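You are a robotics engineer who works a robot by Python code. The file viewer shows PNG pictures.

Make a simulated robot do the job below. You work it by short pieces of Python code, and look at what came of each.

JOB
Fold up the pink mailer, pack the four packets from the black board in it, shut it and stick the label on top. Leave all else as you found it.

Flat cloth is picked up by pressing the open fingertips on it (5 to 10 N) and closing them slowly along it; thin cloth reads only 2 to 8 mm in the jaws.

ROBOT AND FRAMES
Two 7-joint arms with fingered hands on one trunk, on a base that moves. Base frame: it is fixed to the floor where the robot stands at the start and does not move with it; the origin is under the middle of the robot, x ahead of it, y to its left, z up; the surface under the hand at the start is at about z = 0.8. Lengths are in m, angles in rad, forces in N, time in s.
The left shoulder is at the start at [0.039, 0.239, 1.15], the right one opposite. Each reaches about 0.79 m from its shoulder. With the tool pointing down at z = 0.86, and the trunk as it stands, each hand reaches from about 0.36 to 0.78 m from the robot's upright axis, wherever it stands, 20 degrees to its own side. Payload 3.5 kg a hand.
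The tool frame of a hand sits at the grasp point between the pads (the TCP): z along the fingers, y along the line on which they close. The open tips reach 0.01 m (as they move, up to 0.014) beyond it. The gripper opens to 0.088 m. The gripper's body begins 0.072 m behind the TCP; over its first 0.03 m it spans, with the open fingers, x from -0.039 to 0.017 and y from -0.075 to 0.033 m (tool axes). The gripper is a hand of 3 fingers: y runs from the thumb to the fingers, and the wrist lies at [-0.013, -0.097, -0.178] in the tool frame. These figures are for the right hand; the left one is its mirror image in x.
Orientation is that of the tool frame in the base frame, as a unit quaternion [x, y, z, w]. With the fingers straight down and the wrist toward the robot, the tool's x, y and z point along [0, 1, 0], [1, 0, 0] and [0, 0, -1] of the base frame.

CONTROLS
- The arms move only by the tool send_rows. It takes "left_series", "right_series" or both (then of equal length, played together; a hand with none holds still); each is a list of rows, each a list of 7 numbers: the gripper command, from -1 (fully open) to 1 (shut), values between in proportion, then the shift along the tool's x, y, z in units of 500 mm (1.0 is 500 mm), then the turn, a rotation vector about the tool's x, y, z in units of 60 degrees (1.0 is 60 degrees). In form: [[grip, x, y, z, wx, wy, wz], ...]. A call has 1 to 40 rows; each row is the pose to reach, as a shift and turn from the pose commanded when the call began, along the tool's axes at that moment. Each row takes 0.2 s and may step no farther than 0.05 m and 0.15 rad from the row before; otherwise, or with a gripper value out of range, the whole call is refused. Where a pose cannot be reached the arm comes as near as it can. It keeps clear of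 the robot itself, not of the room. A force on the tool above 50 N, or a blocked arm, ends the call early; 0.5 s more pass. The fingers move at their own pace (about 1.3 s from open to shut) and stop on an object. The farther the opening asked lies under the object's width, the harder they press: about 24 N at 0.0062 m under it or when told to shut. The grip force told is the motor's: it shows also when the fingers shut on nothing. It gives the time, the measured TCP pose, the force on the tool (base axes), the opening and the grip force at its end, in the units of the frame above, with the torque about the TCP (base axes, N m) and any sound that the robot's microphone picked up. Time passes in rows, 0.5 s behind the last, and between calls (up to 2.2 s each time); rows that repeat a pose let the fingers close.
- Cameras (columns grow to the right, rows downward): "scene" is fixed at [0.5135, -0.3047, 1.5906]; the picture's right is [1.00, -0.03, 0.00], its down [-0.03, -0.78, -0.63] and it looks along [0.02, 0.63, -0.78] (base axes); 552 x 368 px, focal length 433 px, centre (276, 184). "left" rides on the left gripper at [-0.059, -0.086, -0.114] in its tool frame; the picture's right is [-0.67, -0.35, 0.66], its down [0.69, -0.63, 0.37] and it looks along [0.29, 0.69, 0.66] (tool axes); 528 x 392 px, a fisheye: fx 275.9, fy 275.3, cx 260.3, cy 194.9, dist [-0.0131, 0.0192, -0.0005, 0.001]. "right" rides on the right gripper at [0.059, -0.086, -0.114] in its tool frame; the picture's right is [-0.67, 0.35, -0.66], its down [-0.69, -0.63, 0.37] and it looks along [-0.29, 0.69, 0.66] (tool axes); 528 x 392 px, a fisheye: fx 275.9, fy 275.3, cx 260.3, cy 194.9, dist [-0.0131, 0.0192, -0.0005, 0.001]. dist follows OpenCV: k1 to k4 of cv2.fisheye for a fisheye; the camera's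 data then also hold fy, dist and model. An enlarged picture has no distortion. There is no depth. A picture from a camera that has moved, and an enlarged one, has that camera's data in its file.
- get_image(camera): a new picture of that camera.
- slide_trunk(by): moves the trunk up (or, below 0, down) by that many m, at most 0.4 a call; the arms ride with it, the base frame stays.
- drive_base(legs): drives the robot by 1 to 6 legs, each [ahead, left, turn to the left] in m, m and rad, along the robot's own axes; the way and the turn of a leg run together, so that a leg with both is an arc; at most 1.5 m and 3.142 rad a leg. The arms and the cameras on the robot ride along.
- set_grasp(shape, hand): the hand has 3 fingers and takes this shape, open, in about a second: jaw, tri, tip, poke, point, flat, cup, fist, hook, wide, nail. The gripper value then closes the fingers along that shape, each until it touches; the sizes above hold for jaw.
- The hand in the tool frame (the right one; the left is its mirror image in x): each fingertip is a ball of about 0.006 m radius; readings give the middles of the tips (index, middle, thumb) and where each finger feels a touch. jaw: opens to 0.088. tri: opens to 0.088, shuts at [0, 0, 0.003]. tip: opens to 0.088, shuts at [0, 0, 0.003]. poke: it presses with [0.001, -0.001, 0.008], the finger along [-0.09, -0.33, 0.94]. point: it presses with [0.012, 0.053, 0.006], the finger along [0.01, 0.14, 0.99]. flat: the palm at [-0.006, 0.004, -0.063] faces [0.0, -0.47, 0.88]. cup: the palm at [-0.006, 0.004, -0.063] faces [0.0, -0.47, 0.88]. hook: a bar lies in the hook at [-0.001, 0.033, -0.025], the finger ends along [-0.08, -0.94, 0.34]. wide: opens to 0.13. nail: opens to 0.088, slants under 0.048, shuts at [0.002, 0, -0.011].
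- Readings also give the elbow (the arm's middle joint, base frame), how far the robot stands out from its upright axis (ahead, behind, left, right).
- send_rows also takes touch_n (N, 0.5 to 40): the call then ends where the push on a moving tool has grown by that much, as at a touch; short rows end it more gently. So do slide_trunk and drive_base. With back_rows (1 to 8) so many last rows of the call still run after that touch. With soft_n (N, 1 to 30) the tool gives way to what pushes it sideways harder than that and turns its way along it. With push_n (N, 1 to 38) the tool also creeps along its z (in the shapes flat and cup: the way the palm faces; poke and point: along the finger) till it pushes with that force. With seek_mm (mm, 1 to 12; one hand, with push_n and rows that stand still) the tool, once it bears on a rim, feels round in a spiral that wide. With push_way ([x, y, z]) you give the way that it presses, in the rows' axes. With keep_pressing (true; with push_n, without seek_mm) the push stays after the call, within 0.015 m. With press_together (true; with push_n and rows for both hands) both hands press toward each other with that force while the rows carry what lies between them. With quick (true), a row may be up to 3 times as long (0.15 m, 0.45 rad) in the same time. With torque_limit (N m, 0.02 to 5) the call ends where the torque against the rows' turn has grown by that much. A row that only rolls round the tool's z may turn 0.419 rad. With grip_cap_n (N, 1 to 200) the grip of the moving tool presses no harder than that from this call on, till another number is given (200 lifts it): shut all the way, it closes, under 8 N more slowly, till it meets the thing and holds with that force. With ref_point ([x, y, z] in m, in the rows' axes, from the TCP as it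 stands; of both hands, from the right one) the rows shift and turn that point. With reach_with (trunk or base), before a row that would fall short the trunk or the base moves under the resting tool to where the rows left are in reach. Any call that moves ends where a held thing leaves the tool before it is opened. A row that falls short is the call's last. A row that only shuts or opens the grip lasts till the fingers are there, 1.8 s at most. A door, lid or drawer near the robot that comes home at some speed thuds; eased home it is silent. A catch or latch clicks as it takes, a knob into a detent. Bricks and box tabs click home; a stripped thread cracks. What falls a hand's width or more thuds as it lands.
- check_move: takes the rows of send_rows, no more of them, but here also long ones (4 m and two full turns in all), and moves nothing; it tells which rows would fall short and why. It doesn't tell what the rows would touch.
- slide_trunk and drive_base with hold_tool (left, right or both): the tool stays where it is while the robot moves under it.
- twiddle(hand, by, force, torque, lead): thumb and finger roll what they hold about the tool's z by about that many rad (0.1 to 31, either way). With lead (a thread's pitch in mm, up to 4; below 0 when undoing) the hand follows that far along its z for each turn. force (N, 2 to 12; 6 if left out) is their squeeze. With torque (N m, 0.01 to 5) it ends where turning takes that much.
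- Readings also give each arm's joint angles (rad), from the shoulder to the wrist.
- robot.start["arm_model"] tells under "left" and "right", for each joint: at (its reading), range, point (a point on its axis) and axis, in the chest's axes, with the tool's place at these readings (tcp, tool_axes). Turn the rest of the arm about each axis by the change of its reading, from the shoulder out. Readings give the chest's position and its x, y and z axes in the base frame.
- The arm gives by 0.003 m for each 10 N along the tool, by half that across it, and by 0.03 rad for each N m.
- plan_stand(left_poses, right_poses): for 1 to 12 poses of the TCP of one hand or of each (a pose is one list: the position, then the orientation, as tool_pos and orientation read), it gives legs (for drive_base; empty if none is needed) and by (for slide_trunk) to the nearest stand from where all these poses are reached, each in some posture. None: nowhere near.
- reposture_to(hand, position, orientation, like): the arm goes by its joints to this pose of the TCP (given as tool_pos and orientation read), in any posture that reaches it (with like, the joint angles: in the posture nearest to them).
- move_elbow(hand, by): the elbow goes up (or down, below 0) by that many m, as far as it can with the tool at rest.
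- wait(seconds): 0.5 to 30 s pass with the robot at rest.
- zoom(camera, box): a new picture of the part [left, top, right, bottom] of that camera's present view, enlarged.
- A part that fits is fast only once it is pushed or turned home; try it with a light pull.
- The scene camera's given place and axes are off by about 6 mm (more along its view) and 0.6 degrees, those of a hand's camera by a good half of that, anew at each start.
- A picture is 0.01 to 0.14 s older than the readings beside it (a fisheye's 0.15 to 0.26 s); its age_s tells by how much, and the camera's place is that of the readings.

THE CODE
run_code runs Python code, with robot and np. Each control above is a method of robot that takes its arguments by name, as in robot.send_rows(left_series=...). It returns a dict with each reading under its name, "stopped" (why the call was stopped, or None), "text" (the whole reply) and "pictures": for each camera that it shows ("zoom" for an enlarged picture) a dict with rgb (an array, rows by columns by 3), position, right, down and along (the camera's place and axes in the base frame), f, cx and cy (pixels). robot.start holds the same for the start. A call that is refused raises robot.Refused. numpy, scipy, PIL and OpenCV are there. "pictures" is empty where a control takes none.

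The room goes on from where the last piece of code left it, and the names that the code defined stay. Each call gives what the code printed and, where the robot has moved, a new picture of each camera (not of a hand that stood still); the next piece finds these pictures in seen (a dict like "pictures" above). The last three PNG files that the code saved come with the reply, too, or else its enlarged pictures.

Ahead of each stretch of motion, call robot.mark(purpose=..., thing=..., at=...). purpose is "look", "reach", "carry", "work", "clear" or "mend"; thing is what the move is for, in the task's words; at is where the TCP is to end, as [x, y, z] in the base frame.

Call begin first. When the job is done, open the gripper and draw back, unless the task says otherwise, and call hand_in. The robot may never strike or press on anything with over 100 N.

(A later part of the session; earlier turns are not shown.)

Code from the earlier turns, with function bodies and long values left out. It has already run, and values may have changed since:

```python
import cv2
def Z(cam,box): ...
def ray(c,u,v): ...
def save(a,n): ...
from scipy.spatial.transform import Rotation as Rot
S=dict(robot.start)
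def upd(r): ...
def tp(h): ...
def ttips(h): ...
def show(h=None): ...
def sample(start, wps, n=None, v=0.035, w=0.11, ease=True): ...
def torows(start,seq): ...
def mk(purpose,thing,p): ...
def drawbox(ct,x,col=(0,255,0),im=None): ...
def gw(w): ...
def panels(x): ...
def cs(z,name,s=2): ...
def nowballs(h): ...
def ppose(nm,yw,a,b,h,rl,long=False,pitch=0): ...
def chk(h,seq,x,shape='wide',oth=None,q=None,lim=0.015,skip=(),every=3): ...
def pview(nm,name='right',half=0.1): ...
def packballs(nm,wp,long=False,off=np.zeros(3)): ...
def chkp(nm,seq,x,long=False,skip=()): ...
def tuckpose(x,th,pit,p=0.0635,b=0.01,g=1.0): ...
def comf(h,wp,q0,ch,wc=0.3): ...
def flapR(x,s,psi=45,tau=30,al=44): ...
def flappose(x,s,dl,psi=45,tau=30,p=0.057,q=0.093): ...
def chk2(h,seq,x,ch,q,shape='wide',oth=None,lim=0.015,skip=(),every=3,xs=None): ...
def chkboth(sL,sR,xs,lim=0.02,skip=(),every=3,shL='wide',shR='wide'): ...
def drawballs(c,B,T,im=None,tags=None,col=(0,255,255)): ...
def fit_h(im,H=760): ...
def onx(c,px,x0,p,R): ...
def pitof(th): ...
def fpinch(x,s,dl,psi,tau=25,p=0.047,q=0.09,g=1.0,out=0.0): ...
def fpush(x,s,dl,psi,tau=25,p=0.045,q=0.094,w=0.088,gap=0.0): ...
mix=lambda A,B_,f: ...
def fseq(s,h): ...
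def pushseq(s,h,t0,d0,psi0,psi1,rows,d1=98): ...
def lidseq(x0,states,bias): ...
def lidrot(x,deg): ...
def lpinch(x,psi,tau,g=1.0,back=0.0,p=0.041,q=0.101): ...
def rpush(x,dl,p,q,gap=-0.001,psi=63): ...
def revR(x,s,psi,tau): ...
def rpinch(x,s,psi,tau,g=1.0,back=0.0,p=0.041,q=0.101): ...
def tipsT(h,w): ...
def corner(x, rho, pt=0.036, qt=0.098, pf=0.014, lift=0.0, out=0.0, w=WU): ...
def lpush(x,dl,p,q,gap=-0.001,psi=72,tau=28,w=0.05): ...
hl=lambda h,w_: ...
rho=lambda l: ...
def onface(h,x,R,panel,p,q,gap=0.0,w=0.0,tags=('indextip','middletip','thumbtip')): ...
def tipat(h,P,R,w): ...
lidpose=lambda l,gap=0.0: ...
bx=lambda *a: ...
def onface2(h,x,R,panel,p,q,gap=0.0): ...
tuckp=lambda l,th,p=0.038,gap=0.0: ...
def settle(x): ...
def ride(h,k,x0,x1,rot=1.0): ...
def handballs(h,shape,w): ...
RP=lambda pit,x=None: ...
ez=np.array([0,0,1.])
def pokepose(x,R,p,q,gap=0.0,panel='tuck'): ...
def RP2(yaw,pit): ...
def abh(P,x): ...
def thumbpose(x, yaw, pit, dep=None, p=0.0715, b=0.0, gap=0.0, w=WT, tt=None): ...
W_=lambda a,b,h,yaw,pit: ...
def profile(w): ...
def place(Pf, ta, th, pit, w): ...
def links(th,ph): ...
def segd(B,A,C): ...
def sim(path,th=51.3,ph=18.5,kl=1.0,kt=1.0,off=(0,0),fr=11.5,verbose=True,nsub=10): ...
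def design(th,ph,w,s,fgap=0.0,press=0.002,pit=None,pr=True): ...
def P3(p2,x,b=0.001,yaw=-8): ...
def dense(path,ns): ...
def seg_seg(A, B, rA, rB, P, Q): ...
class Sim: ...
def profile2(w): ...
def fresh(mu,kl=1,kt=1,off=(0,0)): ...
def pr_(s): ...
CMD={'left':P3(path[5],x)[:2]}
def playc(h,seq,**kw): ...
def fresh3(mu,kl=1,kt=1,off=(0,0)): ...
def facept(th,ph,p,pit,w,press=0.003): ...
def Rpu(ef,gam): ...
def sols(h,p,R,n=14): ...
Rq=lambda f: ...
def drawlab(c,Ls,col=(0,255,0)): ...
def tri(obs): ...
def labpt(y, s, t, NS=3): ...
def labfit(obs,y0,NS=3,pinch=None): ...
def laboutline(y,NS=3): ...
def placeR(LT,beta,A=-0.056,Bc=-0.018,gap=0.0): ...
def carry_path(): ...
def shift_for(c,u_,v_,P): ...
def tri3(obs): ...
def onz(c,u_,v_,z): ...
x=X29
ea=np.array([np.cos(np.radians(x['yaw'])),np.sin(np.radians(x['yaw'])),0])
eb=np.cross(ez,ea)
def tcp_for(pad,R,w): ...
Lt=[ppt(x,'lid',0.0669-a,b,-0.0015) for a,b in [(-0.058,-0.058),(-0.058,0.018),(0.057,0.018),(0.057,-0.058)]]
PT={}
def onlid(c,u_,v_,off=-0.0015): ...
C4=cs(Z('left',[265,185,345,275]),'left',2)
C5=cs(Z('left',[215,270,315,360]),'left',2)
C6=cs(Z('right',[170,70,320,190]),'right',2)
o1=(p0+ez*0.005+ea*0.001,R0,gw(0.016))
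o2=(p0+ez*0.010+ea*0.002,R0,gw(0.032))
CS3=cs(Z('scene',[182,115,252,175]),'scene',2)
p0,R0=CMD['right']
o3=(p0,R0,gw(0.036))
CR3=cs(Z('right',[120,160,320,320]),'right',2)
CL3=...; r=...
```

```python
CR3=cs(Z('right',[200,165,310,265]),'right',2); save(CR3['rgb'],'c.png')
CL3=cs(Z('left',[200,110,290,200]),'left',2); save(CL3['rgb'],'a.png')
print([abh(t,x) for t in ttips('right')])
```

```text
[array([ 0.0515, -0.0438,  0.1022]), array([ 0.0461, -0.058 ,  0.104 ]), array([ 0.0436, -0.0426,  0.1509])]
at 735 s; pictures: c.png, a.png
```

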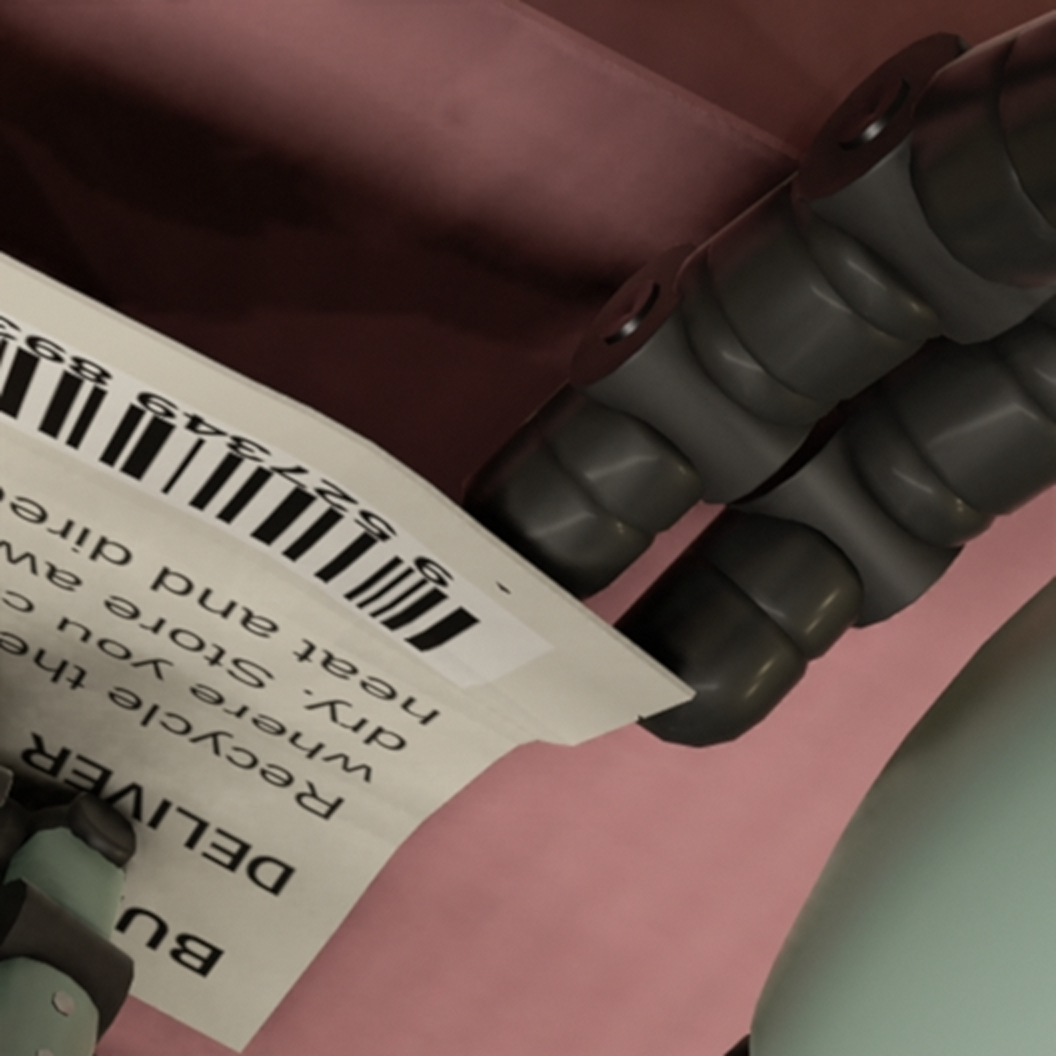

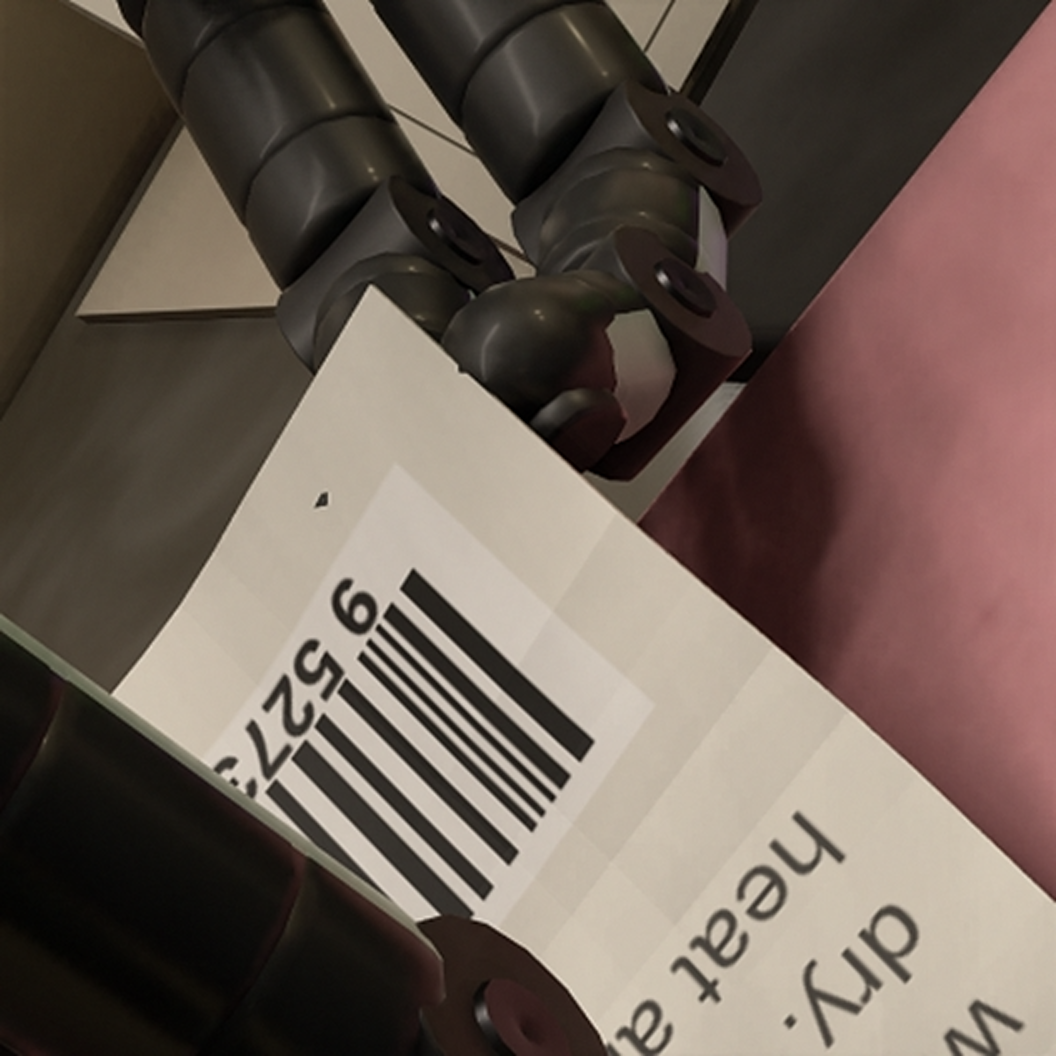

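```python
p0,R0=CMD['right']
o5=(p0+ea*0.011-eb*0.026+ez*0.002,R0,gw(0.036))
sq=sample((p0,R0,gw(0.036)),[o5],n=3,ease=False)
print(robot.check_move(right_series=torows(CMD['right'],sq))['text'])
mk('clear','the label',o5[0])
r=playc('right',sq,touch_n=3); show('left')
CL3=cs(Z('left',[160,80,400,350]),'left',2); save(drawlab(CL3,Lt),'a.png')
CR3=cs(Z('right',[80,100,320,320]),'right',2); save(drawlab(CR3,Lt),'b.png')
```

```text
every row is in reach
right fingertips at the last pose, as now bent (base frame): [[0.46, 0.304, 0.906], [0.454, 0.29, 0.907], [0.452, 0.305, 0.955]]
right p [0.5264 0.1469 0.9312] y [ 0.102 -0.164 -0.981] z [-0.754  0.631 -0.184] F [-0.3 -0.  -1. ] w 0.0374 gf 0.1 elb [ 0.392 -0.086  1.125] q [ 0.78  0.34 -0.35  0.76  2.   -2.15  2.01]
t 736.6 stopped None chest z 1.3067
   touch None [] [[0.0048, 0.0239, 0.0029], [-0.0105, 0.023, 0.003], [0.0004, -0.0252, 0.0018]] [0.01, 0.04, 0.0] cmd-meas [-0.0001 -0.0018 -0.0005]
left p [0.4576 0.2255 0.8876] y [ 0.868 -0.475  0.146] z [ 0.127 -0.072 -0.989] F [-1.4  0.8  9.3] w 0.0 gf 9.5 elb [0.177 0.506 1.133] q [ 0.83  0.52 -1.33  1.62  0.61 -0.78  0.94]
t 736.6 stopped None chest z 1.3067
at 737 s; pictures: scene, right, a.png, b.png
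```

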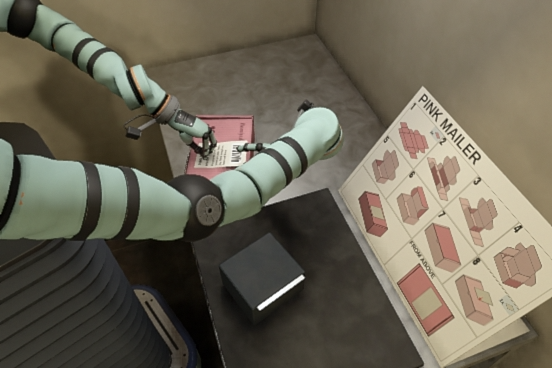

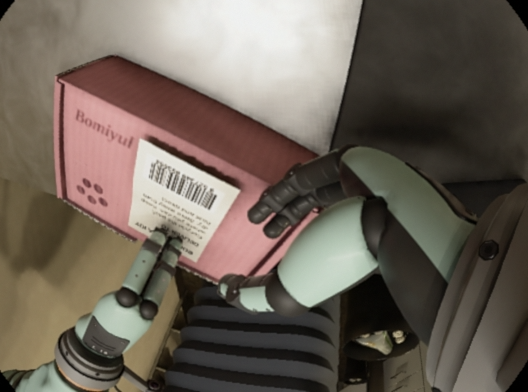

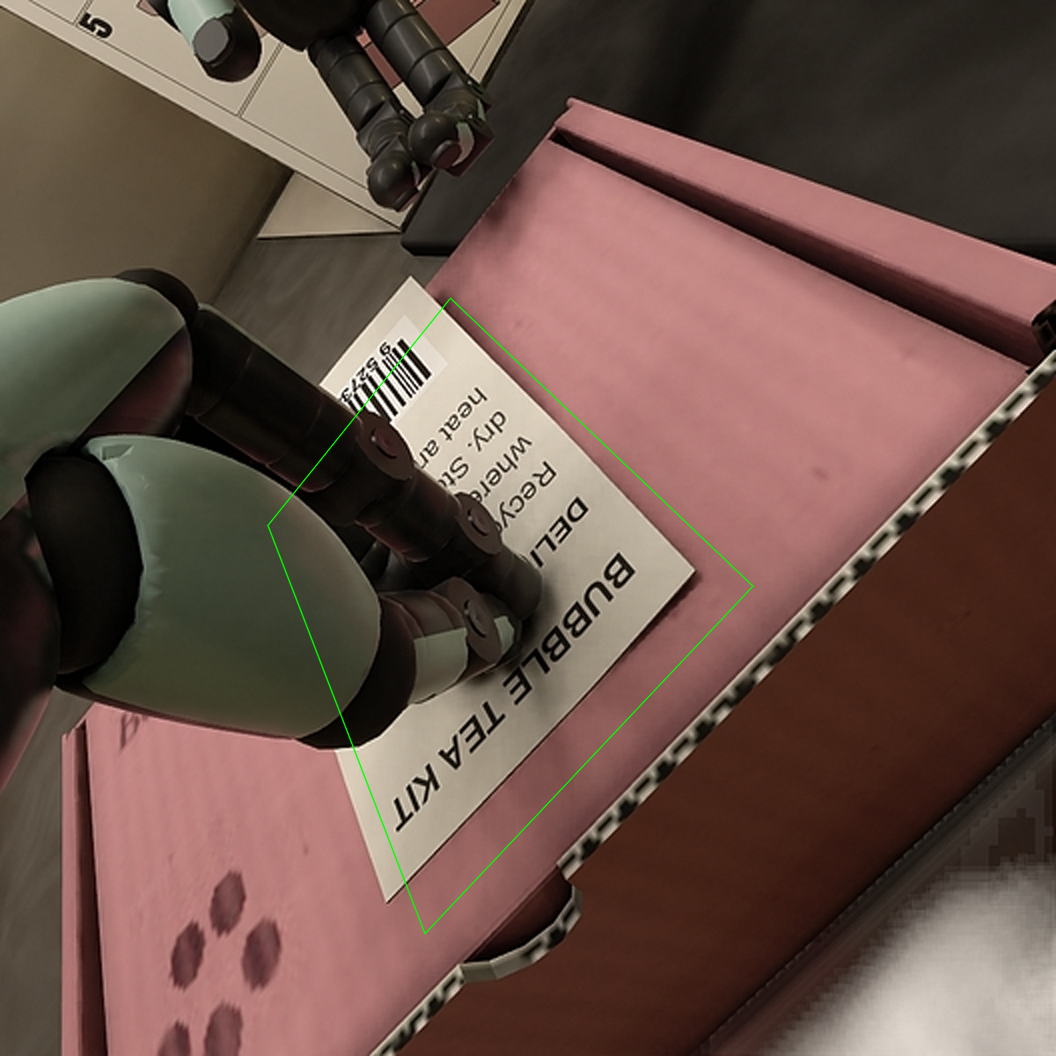

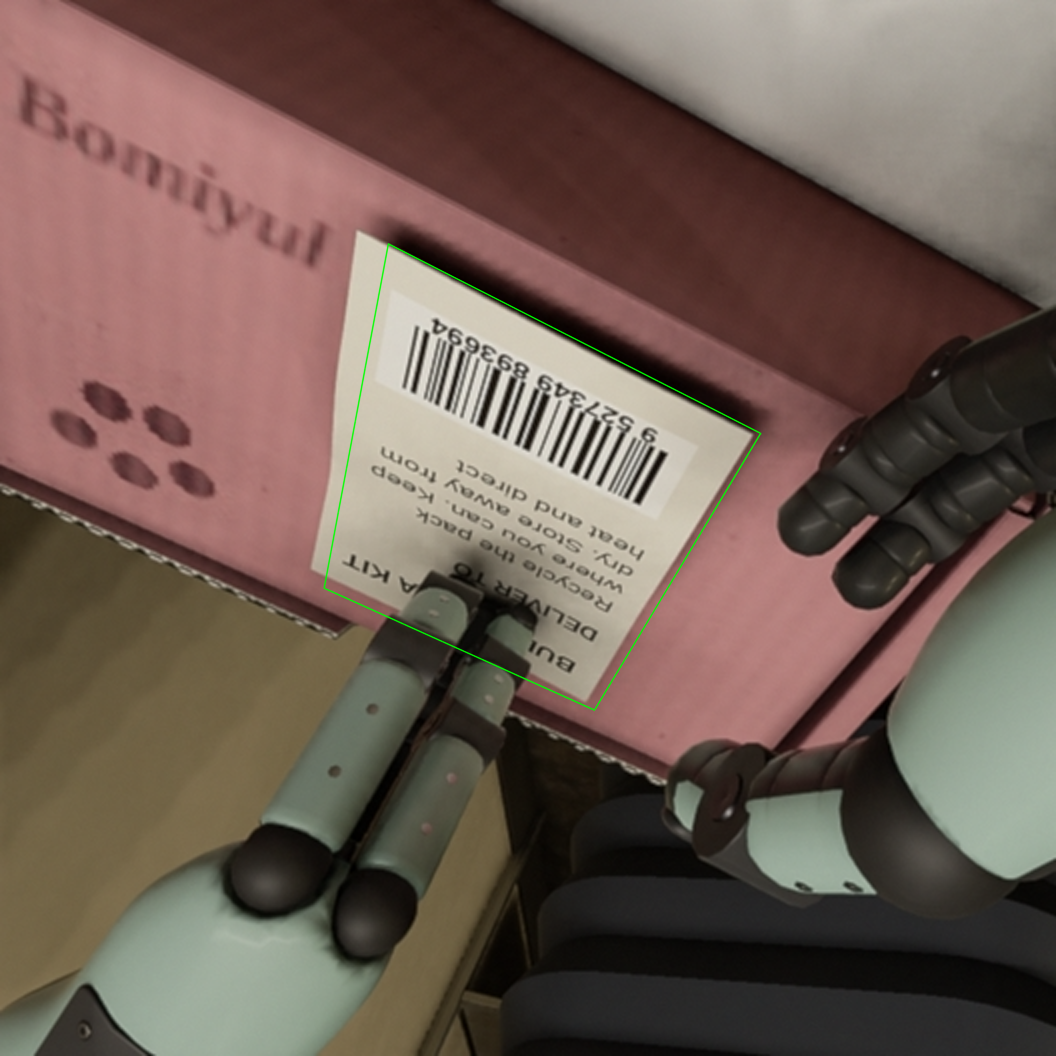

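```python
Rl=CMD['left'][1]
def dabpose(a,b,gap): return onface('left',x,Rl,'lid',0.0669-a,b,gap)
def dabs(a0,b0,pts,depth=0.0015,lift=0.007):
    out=[]
    for a,b in pts:
        out+=[dabpose(a0+(a-a0)*0.08,b0+(b-b0)*0.08,lift),dabpose(a,b,lift),dabpose(a,b,-depth),dabpose(a,b,-depth)]; a0,b0=a,b
    return out
print(abh(dabpose(-0.040,-0.020,0)[0],x))
p0,R0=CMD['right']
Rr=Rot.from_rotvec(R0[:,2]*np.radians(-30)).as_matrix()@Rot.from_euler('z',-12,degrees=True).as_matrix()@R0
Rm_=Rot.from_rotvec(Rot.from_matrix(Rr@R0.T).as_rotvec()*0.3).as_matrix()@R0
ra=(p0+np.array([0,-0.04,0.05]),Rm_,gw(0.06)); rb=(np.array([0.49,-0.03,1.04]),Rr,-1.0)
sR=sample((p0,R0,gw(0.036)),[ra,rb],n=8)
sL=dabs(-0.040,-0.020,[(0.003,-0.016),(0.042,-0.016)])
CMD['left']=(tp('left')[0]-ez*0.002,Rl)
chkboth(sL,sR,x,lim=0.025,skip=('lid','B','F','tuck'),every=1)
print(robot.check_move(left_series=torows(CMD['left'],sL),right_series=torows(CMD['right'],sR))['text'])
```

```text
[-0.0346 -0.0209  0.0843]
0 L 0.0 [ 0.8  0.5 -1.3  1.6  0.6 -0.8  0.9] [0.18 0.5  1.14] [] R 0.0 [ 0.7  0.4 -0.3  0.9  2.  -2.2  2. ] [(22, 'middle', 'sR'), (24, 'middle', 'iR')]
1 L 0.0 [ 0.9  0.4 -1.4  1.4  0.7 -0.7  0.9] [0.21 0.48 1.15] [] R 0.0 [ 0.7  0.5 -0.3  1.1  2.1 -2.2  2.1] []
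2 L 0.0 [ 0.9  0.4 -1.4  1.4  0.7 -0.7  0.9] [0.21 0.48 1.14] [] R 0.0 [ 0.6  0.5 -0.2  1.2  2.2 -2.2  2.1] []
3 L 0.0 [ 0.9  0.4 -1.4  1.4  0.7 -0.7  0.9] [0.21 0.48 1.14] [] R 0.0 [ 0.5  0.6 -0.2  1.3  2.2 -2.2  2.1] []
4 L 0.0 [ 0.9  0.4 -1.4  1.4  0.7 -0.7  0.9] [0.21 0.48 1.15] [] R 0.0 [ 0.4  0.6 -0.1  1.4  2.3 -2.2  2. ] []
5 L 0.0 [ 1.   0.3 -1.4  1.2  0.8 -0.6  0.8] [0.23 0.45 1.16] [] R 0.0 [ 0.3  0.7 -0.   1.5  2.3 -2.2  2. ] []
6 L 0.0 [ 1.   0.3 -1.4  1.2  0.8 -0.6  0.8] [0.23 0.45 1.16] [] R 0.0 [ 0.2  0.7  0.   1.6  2.4 -2.1  1.9] []
7 L 0.0 [ 1.   0.3 -1.4  1.2  0.8 -0.6  0.8] [0.23 0.45 1.16] [] R 0.0 [ 0.2  0.7  0.1  1.6  2.4 -2.1  1.9] []
every row is in reach
left fingertips at the last pose, as now bent (base frame): [[0.449, 0.352, 0.885], [0.45, 0.367, 0.886], [0.446, 0.359, 0.887]]
right fingertips at the last pose, as now bent (base frame): [[0.482, 0.137, 1.021], [0.475, 0.125, 1.014], [0.466, 0.116, 1.063]]
at 737 s; pictures: scene
```

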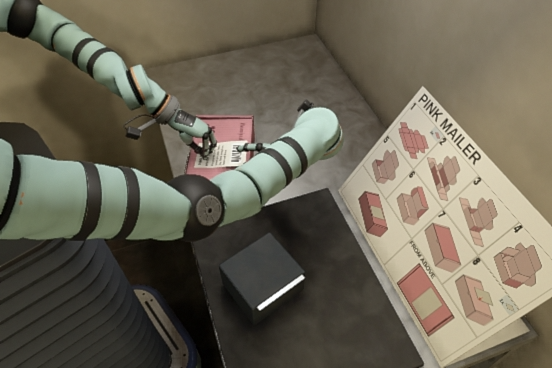

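```python
sR=sample((p0,R0,gw(0.036)),[ra,rb],n=7)
d1=dabs(-0.040,-0.020,[(0.003,-0.016)])
sL=[d1[0],dabpose(-0.018,-0.018,0.008),d1[1],dabpose(0.003,-0.016,0.002),d1[2],d1[2],d1[2]]
mk('work','the label',sL[-1][0])
r=upd(robot.send_rows(left_series=torows(CMD['left'],sL),right_series=torows(CMD['right'],sR)))
CMD['left']=sL[-1][:2]; CMD['right']=sR[-1][:2]; show(); print(r.get('left_mean force'),abh(tp('left')[0],x),abh(sL[-1][0],x))
CL3=cs(Z('left',[160,100,420,380]),'left',2); save(drawlab(CL3,Lt),'a.png')
CS3=cs(Z('scene',[170,105,275,215]),'scene',2); save(drawbox(CS3,x),'b.png')
```

```text
left p [0.5003 0.2154 0.8902] y [ 0.868 -0.474  0.146] z [ 0.128 -0.069 -0.989] F [-0.7  0.2  6.4] w 0.0 gf 10.1 elb [0.207 0.478 1.145] q [ 0.92  0.42 -1.35  1.43  0.7  -0.7   0.86]
right p [ 0.4906 -0.0292  1.0421] y [ 0.379  0.217 -0.899] z [-0.636  0.767 -0.083] F [-0.4 -0.5  0. ] w 0.1296 gf 0.1 elb [ 0.287 -0.269  1.088] q [ 0.19  0.7   0.1   1.6   2.39 -2.16  1.95]
t 739.2 stopped None chest z 1.3061
None [ 0.0097 -0.0167  0.087 ] [ 0.0084 -0.0169  0.0849]
at 739 s; pictures: scene, right, left, a.png, b.png
```

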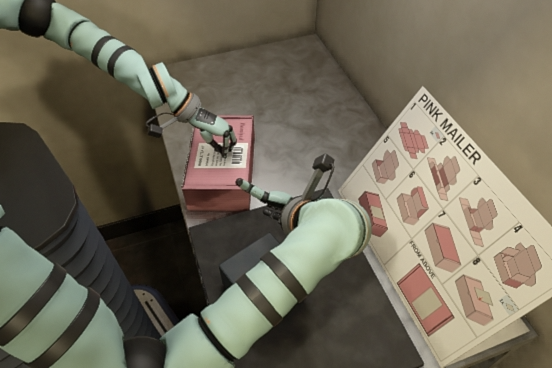

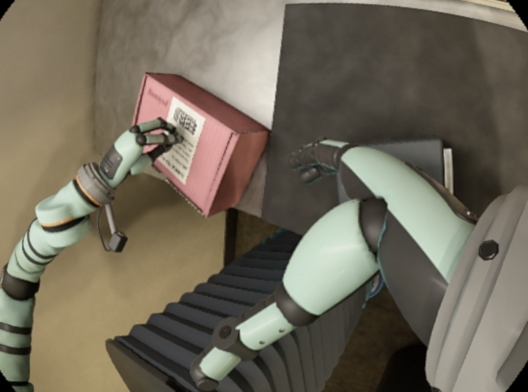

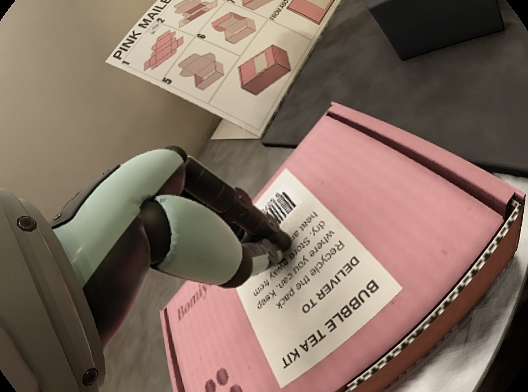

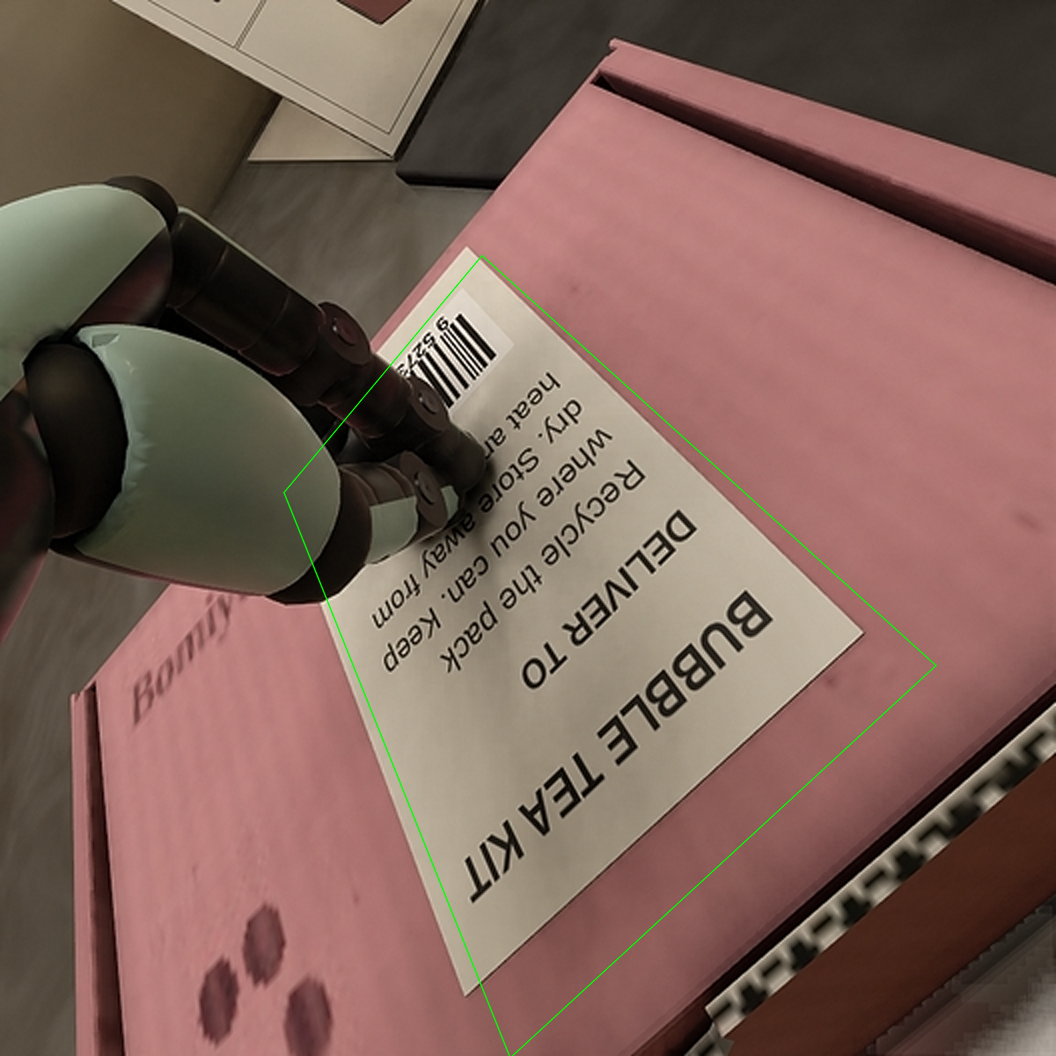

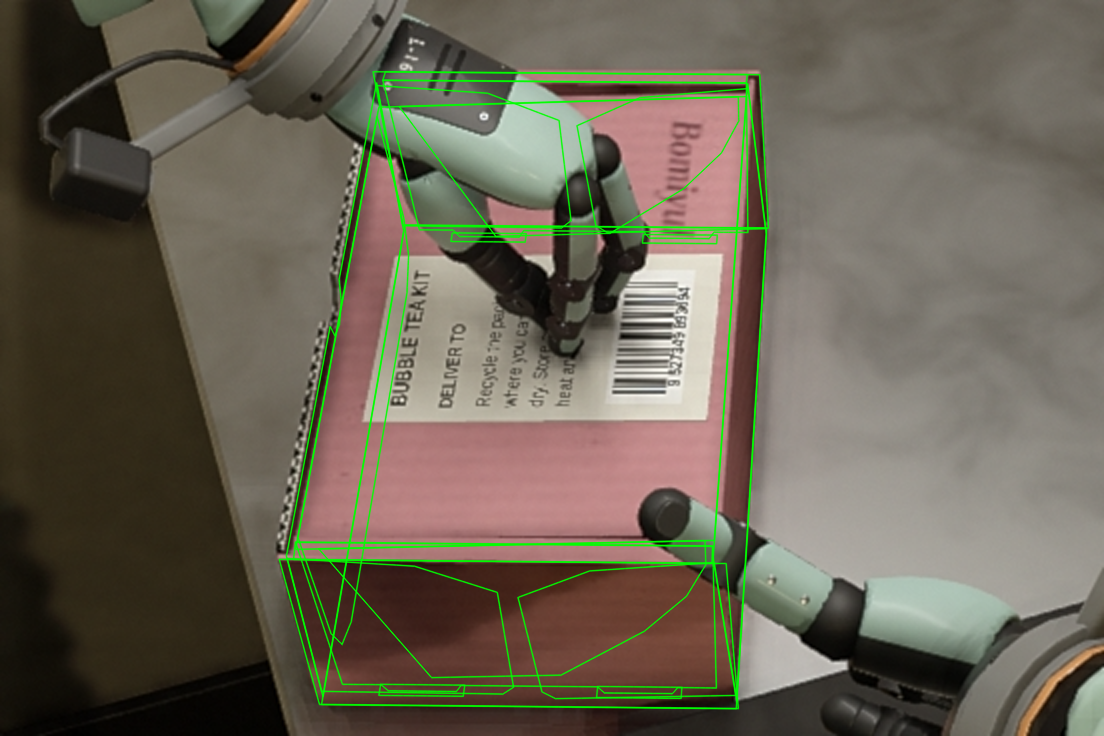

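```python
sL=dabs(0.003,-0.016,[(0.042,-0.016),(0.042,-0.041),(0.003,-0.041),(-0.036,-0.041)],depth=0.002)
print(robot.check_move(left_series=torows(CMD['left'],sL))['text'])
mk('work','the label',sL[-1][0])
r=playc('left',sL); print(abh(tp('left')[0],x),abh(sL[-1][0],x))
CS3=cs(Z('scene',[170,105,275,215]),'scene',2); save(drawbox(CS3,x),'b.png')
```

```text
every row is in reach
left fingertips at the last pose, as now bent (base frame): [[0.37, 0.331, 0.881], [0.372, 0.346, 0.882], [0.368, 0.338, 0.883]]
left p [0.4535 0.2068 0.8871] y [ 0.868 -0.474  0.146] z [ 0.128 -0.069 -0.989] F [-0.7  1.1 10.8] w 0.0 gf 9.7 elb [0.179 0.494 1.124] q [ 0.82  0.48 -1.33  1.62  0.58 -0.82  0.98]
t 742.8 stopped None chest z 1.3056
   touch None [] [[-0.0056, 0.0005, 0.0034], [0.0092, 0.0009, 0.0019], [0.0007, -0.0002, 0.0016]] [-0.02, -0.03, -0.02] cmd-meas [ 0.0003 -0.0006 -0.0014]
[-0.031  -0.0414  0.0839] [-0.0305 -0.0419  0.0825]
at 743 s; pictures: scene, left, b.png
```

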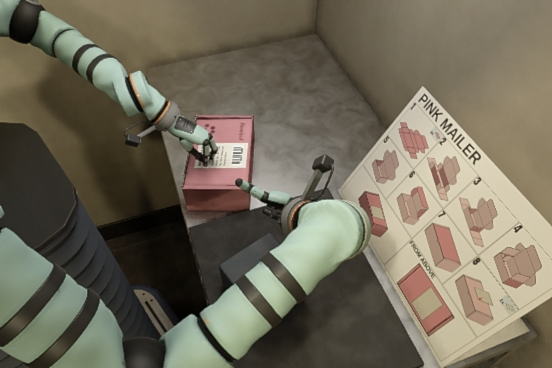

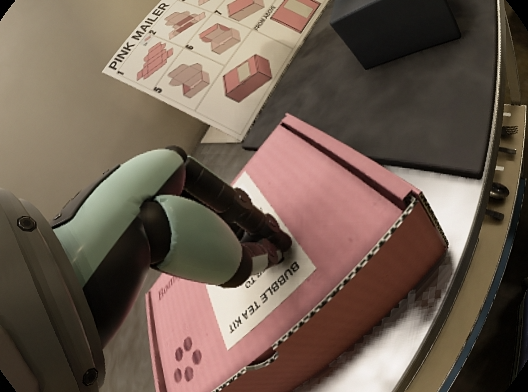

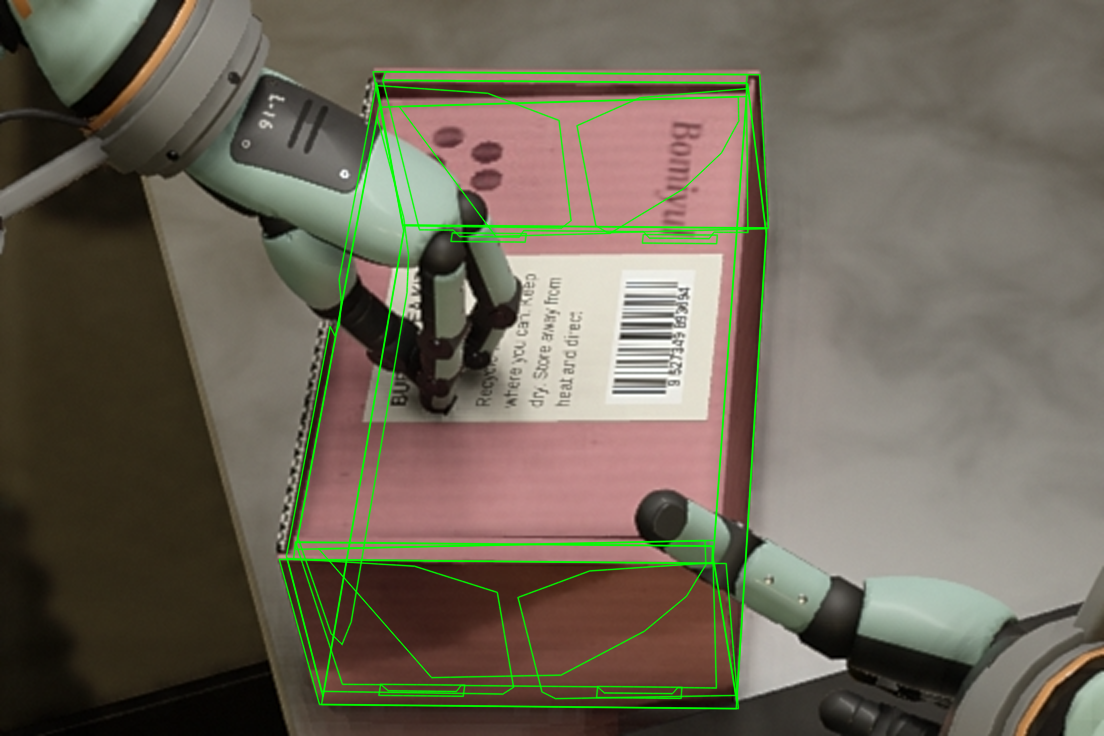

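```python
sL=dabs(-0.036,-0.041,[(-0.036,0.009),(0.003,0.009),(0.042,0.009)],depth=0.002)
mk('work','the label',sL[-1][0])
r=playc('left',sL); print(abh(tp('left')[0],x),abh(sL[-1][0],x))
CS3=cs(Z('scene',[170,105,275,215]),'scene',2); save(drawbox(CS3,x),'b.png')
CL3=cs(Z('left',[200,130,470,390]),'left',2); save(CL3['rgb'],'a.png')
```

```text
left p [0.5464 0.2252 0.8892] y [ 0.868 -0.474  0.149] z [ 0.13  -0.073 -0.989] F [ 1.2 -2.9  7. ] w 0.0 gf 10.3 elb [0.235 0.459 1.165] q [ 1.04  0.35 -1.42  1.2   0.88 -0.54  0.7 ]
t 745.5 stopped None chest z 1.3056
   touch None [] [[-0.0056, 0.0005, 0.0034], [0.0092, 0.0009, 0.0019], [0.0007, -0.0002, 0.0016]] [0.0, 0.01, -0.02] cmd-meas [-0.002   0.0001  0.0003]
[0.0493 0.0087 0.086 ] [0.0474 0.0081 0.0863]
at 745 s; pictures: scene, left, b.png, a.png
```

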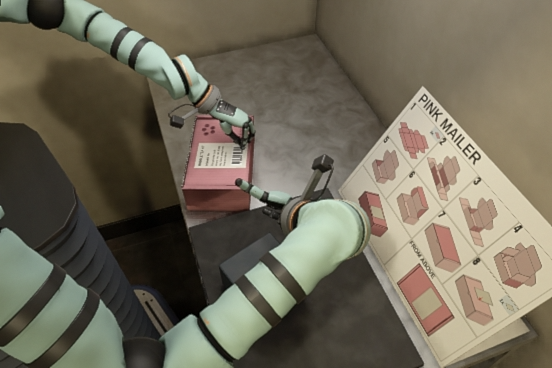

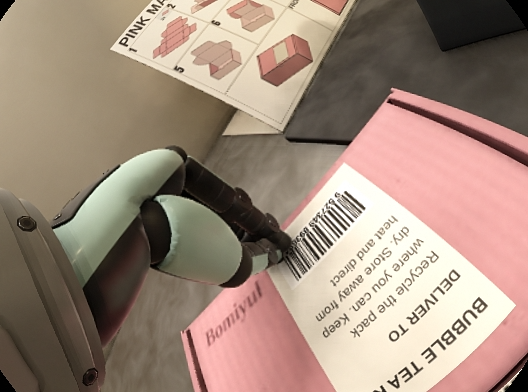

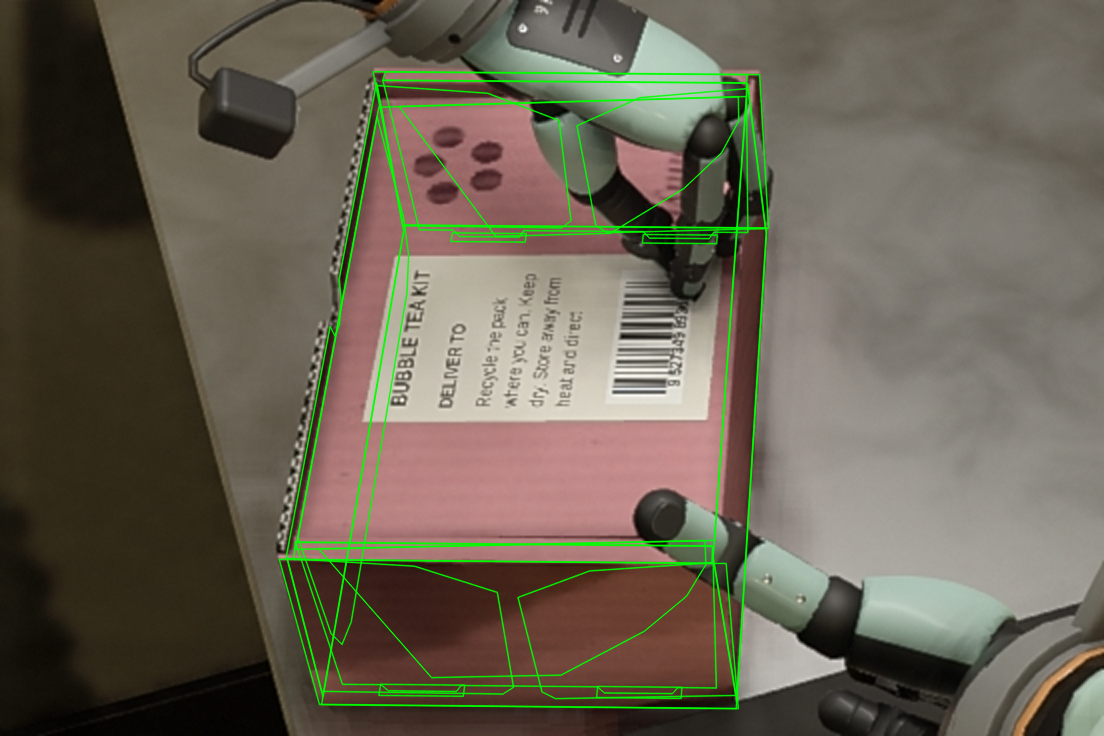

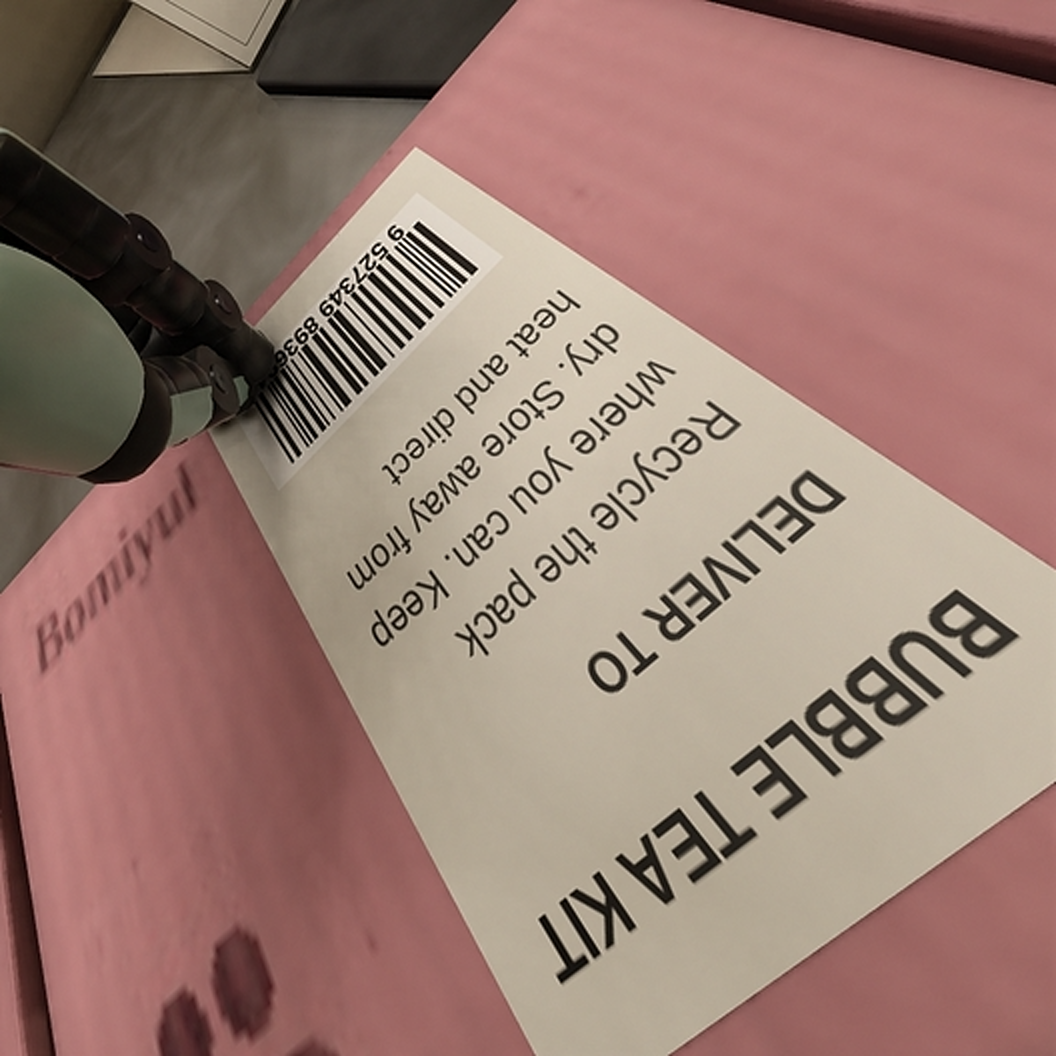

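```python
a0,b0=0.042,0.009
for a,b,dp in [(0.040,-0.030,0.0025),(0.002,-0.040,0.0023),(-0.017,0.009,0.002)]:
    sL=dabs(a0,b0,[(a,b)],depth=dp,lift=0.008)
    if np.hypot(a-a0,b-b0)>0.047: sL.insert(1,dabpose((a+a0)/2,(b+b0)/2,0.009))
    mk('work','the label',sL[-1][0])
    r=playc('left',sL); print(abh(tp('left')[0],x)); a0,b0=a,b
    if r['stopped']: break
CS3=cs(Z('scene',[170,105,275,215]),'scene',2); save(drawbox(CS3,x),'b.png')
# way out
pL,RL=CMD['left']
e1=(pL+ez*0.03,RL,gw(0.02)); e2=(np.array([0.40,0.36,1.04]),RL,-1.0)
sq=sample((pL,RL,1.0),[e1,e2],n=8)
chk('left',sq,x,'wide',nowballs('right'),lim=0.02,every=1)
print(robot.check_move(left_series=torows(CMD['left'],sq))['text'])
```

```text
left p [0.5278 0.1886 0.89  ] y [ 0.868 -0.474  0.146] z [ 0.127 -0.072 -0.989] F [-1.3  0.7 10.6] w 0.0 gf 9.7 elb [0.231 0.447 1.152] q [ 1.    0.3  -1.39  1.26  0.75 -0.64  0.84]
t 746.5 stopped None chest z 1.3068
   touch None [] [[-0.0056, 0.0005, 0.0034], [0.0092, 0.0009, 0.0019], [0.0007, -0.0002, 0.0016]] [0.0, 0.0, -0.02] cmd-meas [ 0.0009  0.0009 -0.0011]
[ 0.0449 -0.032   0.0868]
left p [0.4893 0.1944 0.8885] y [ 0.868 -0.474  0.145] z [ 0.127 -0.07  -0.989] F [-3.2  0.8  6.5] w 0.0 gf 10.8 elb [0.202 0.47  1.137] q [ 0.91  0.39 -1.35  1.46  0.65 -0.76  0.93]
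t 747.7 stopped None chest z 1.3067
   touch None [] [[-0.0056, 0.0005, 0.0034], [0.0092, 0.0009, 0.0019], [0.0007, -0.0002, 0.0016]] [0.01, 0.03, 0.01] cmd-meas [ 0.0003 -0.0008 -0.0013]
[ 0.0069 -0.0403  0.0853]
left p [0.4902 0.2467 0.8871] y [ 0.868 -0.474  0.146] z [ 0.128 -0.069 -0.989] F [-0.9  1.5  5.3] w 0.0 gf 10.8 elb [0.197 0.503 1.152] q [ 0.92  0.52 -1.38  1.49  0.7  -0.64  0.86]
t 749.0 stopped None chest z 1.3072
   touch None [] [[-0.0056, 0.0005, 0.0034], [0.0092, 0.0009, 0.0019], [0.0007, -0.0002, 0.0016]] [0.0, -0.01, 0.0] cmd-meas [-0.0009 -0.0005 -0.0005]
[-0.0108  0.0089  0.0839]
0 0.0 [ 0.9  0.5 -1.4  1.5  0.7 -0.7  0.9] [0.2  0.51 1.16] [(13, 'thumbtip', 'lid'), (15, 'indextip', 'lid'), (15, 'middletip', 'lid')]
1 0.0 [ 1.   0.6 -1.4  1.6  0.8 -0.7  0.9] [0.19 0.52 1.18] []
2 0.0 [ 1.   0.7 -1.4  1.8  0.8 -0.7  0.9] [0.18 0.55 1.19] []
3 0.0 [ 1.   0.8 -1.3  1.9  0.8 -0.8  0.9] [0.16 0.57 1.21] []
4 0.0 [ 1.   0.9 -1.3  1.9  0.9 -0.7  0.9] [0.15 0.59 1.23] []
5 0.0 [ 1.   1.  -1.3  2.   0.9 -0.7  0.9] [0.13 0.6  1.25] []
6 0.0 [ 1.   1.1 -1.3  2.1  1.  -0.7  0.9] [0.11 0.62 1.27] []
7 0.0 [ 1.1  1.2 -1.3  2.1  1.  -0.7  0.8] [0.1  0.62 1.28] []
every row is in reach
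left fingertips at the last pose, as now bent (base frame): [[0.271, 0.46, 1.037], [0.273, 0.474, 1.038], [0.27, 0.467, 1.038]]
at 749 s; pictures: scene, left, b.png
```

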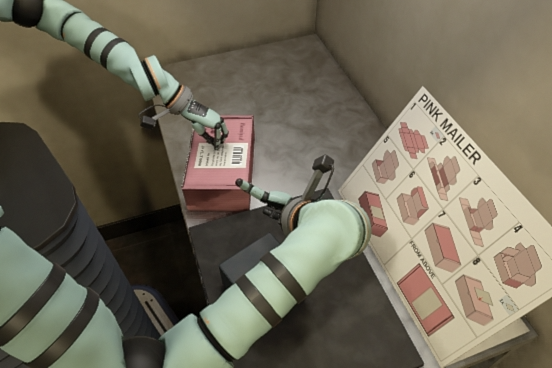

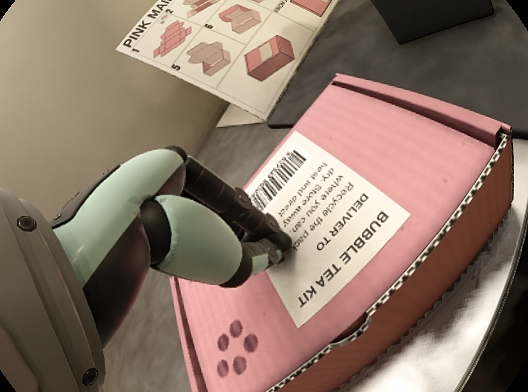

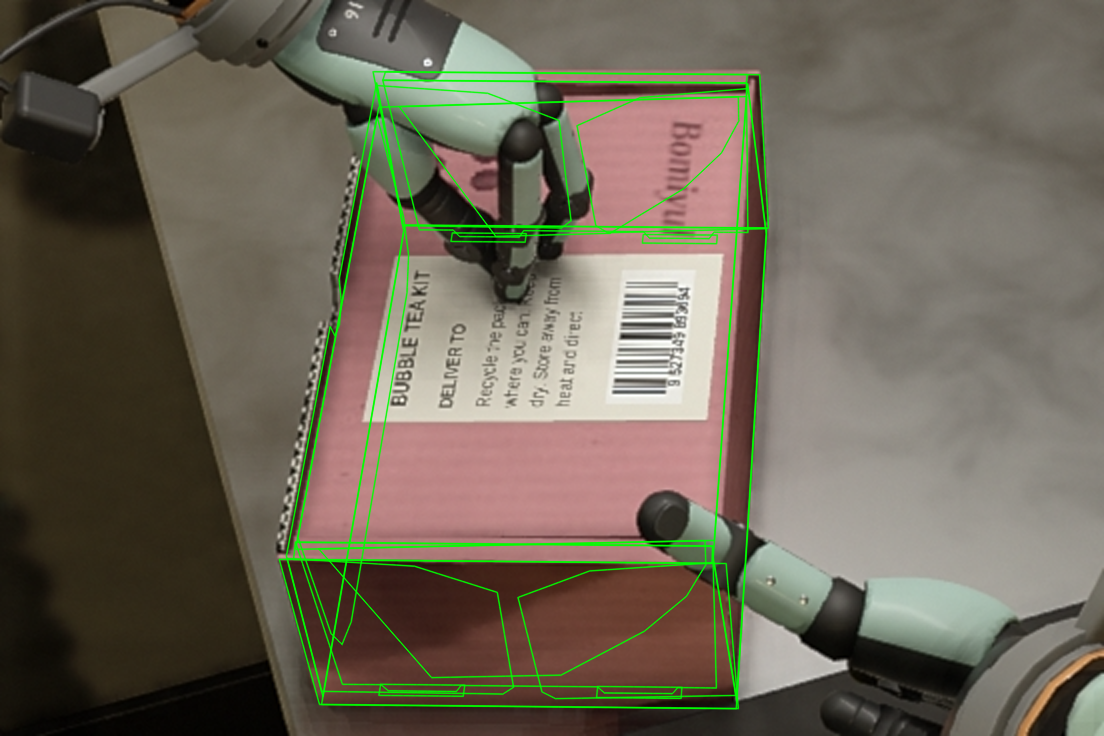

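```python
e2=(np.array([0.42,0.32,1.04]),RL,-1.0)
sq=sample((pL,RL,1.0),[e1,e2],n=8)
mk('clear','the pink mailer',e2[0])
r=playc('left',sq); show()
CS3=cs(Z('scene',[170,105,275,215]),'scene',2); save(CS3['rgb'],'a.png')
CR3=cs(Z('right',[110,50,300,240]),'right',2); save(CR3['rgb'],'b.png')
im0=robot.start['pictures']['scene']['rgb']; im1=robot.get_image(camera='scene')['pictures']['scene']['rgb']
save(np.hstack([cv2.resize(i,None,fx=1.5,fy=1.5,interpolation=cv2.INTER_CUBIC) for i in (im0,im1)]),'c.png')
```

```text
left p [0.4188 0.3207 1.0394] y [ 0.868 -0.474  0.145] z [ 0.127 -0.07  -0.989] F [ 0.  -0.9  0.1] w 0.1281 gf 0.1 elb [0.136 0.603 1.259] q [ 1.07  1.02 -1.3   2.11  0.99 -0.85  0.96]
t 751.7 stopped None chest z 1.3073
   touch None [] [[-0.0042, 0.07, -0.0115], [0.0087, 0.0698, -0.0095], [0.0, -0.0707, -0.0116]] [0.0, -0.03, -0.03] cmd-meas [ 0.0012 -0.0007  0.0006]
left p [0.4188 0.3207 1.0394] y [ 0.868 -0.474  0.145] z [ 0.127 -0.07  -0.989] F [ 0.  -0.9  0.1] w 0.1281 gf 0.1 elb [0.136 0.603 1.259] q [ 1.07  1.02 -1.3   2.11  0.99 -0.85  0.96]
right p [ 0.4887 -0.0269  1.0404] y [ 0.381  0.224 -0.897] z [-0.636  0.768 -0.078] F [ 0.3 -0.3 -0.5] w 0.1296 gf 0.0 elb [ 0.284 -0.273  1.088] q [ 0.19  0.7   0.1   1.6   2.39 -2.16  1.94]
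t 751.7 stopped None chest z 1.3073
at 752 s; pictures: scene, left, a.png, b.png, c.png
```

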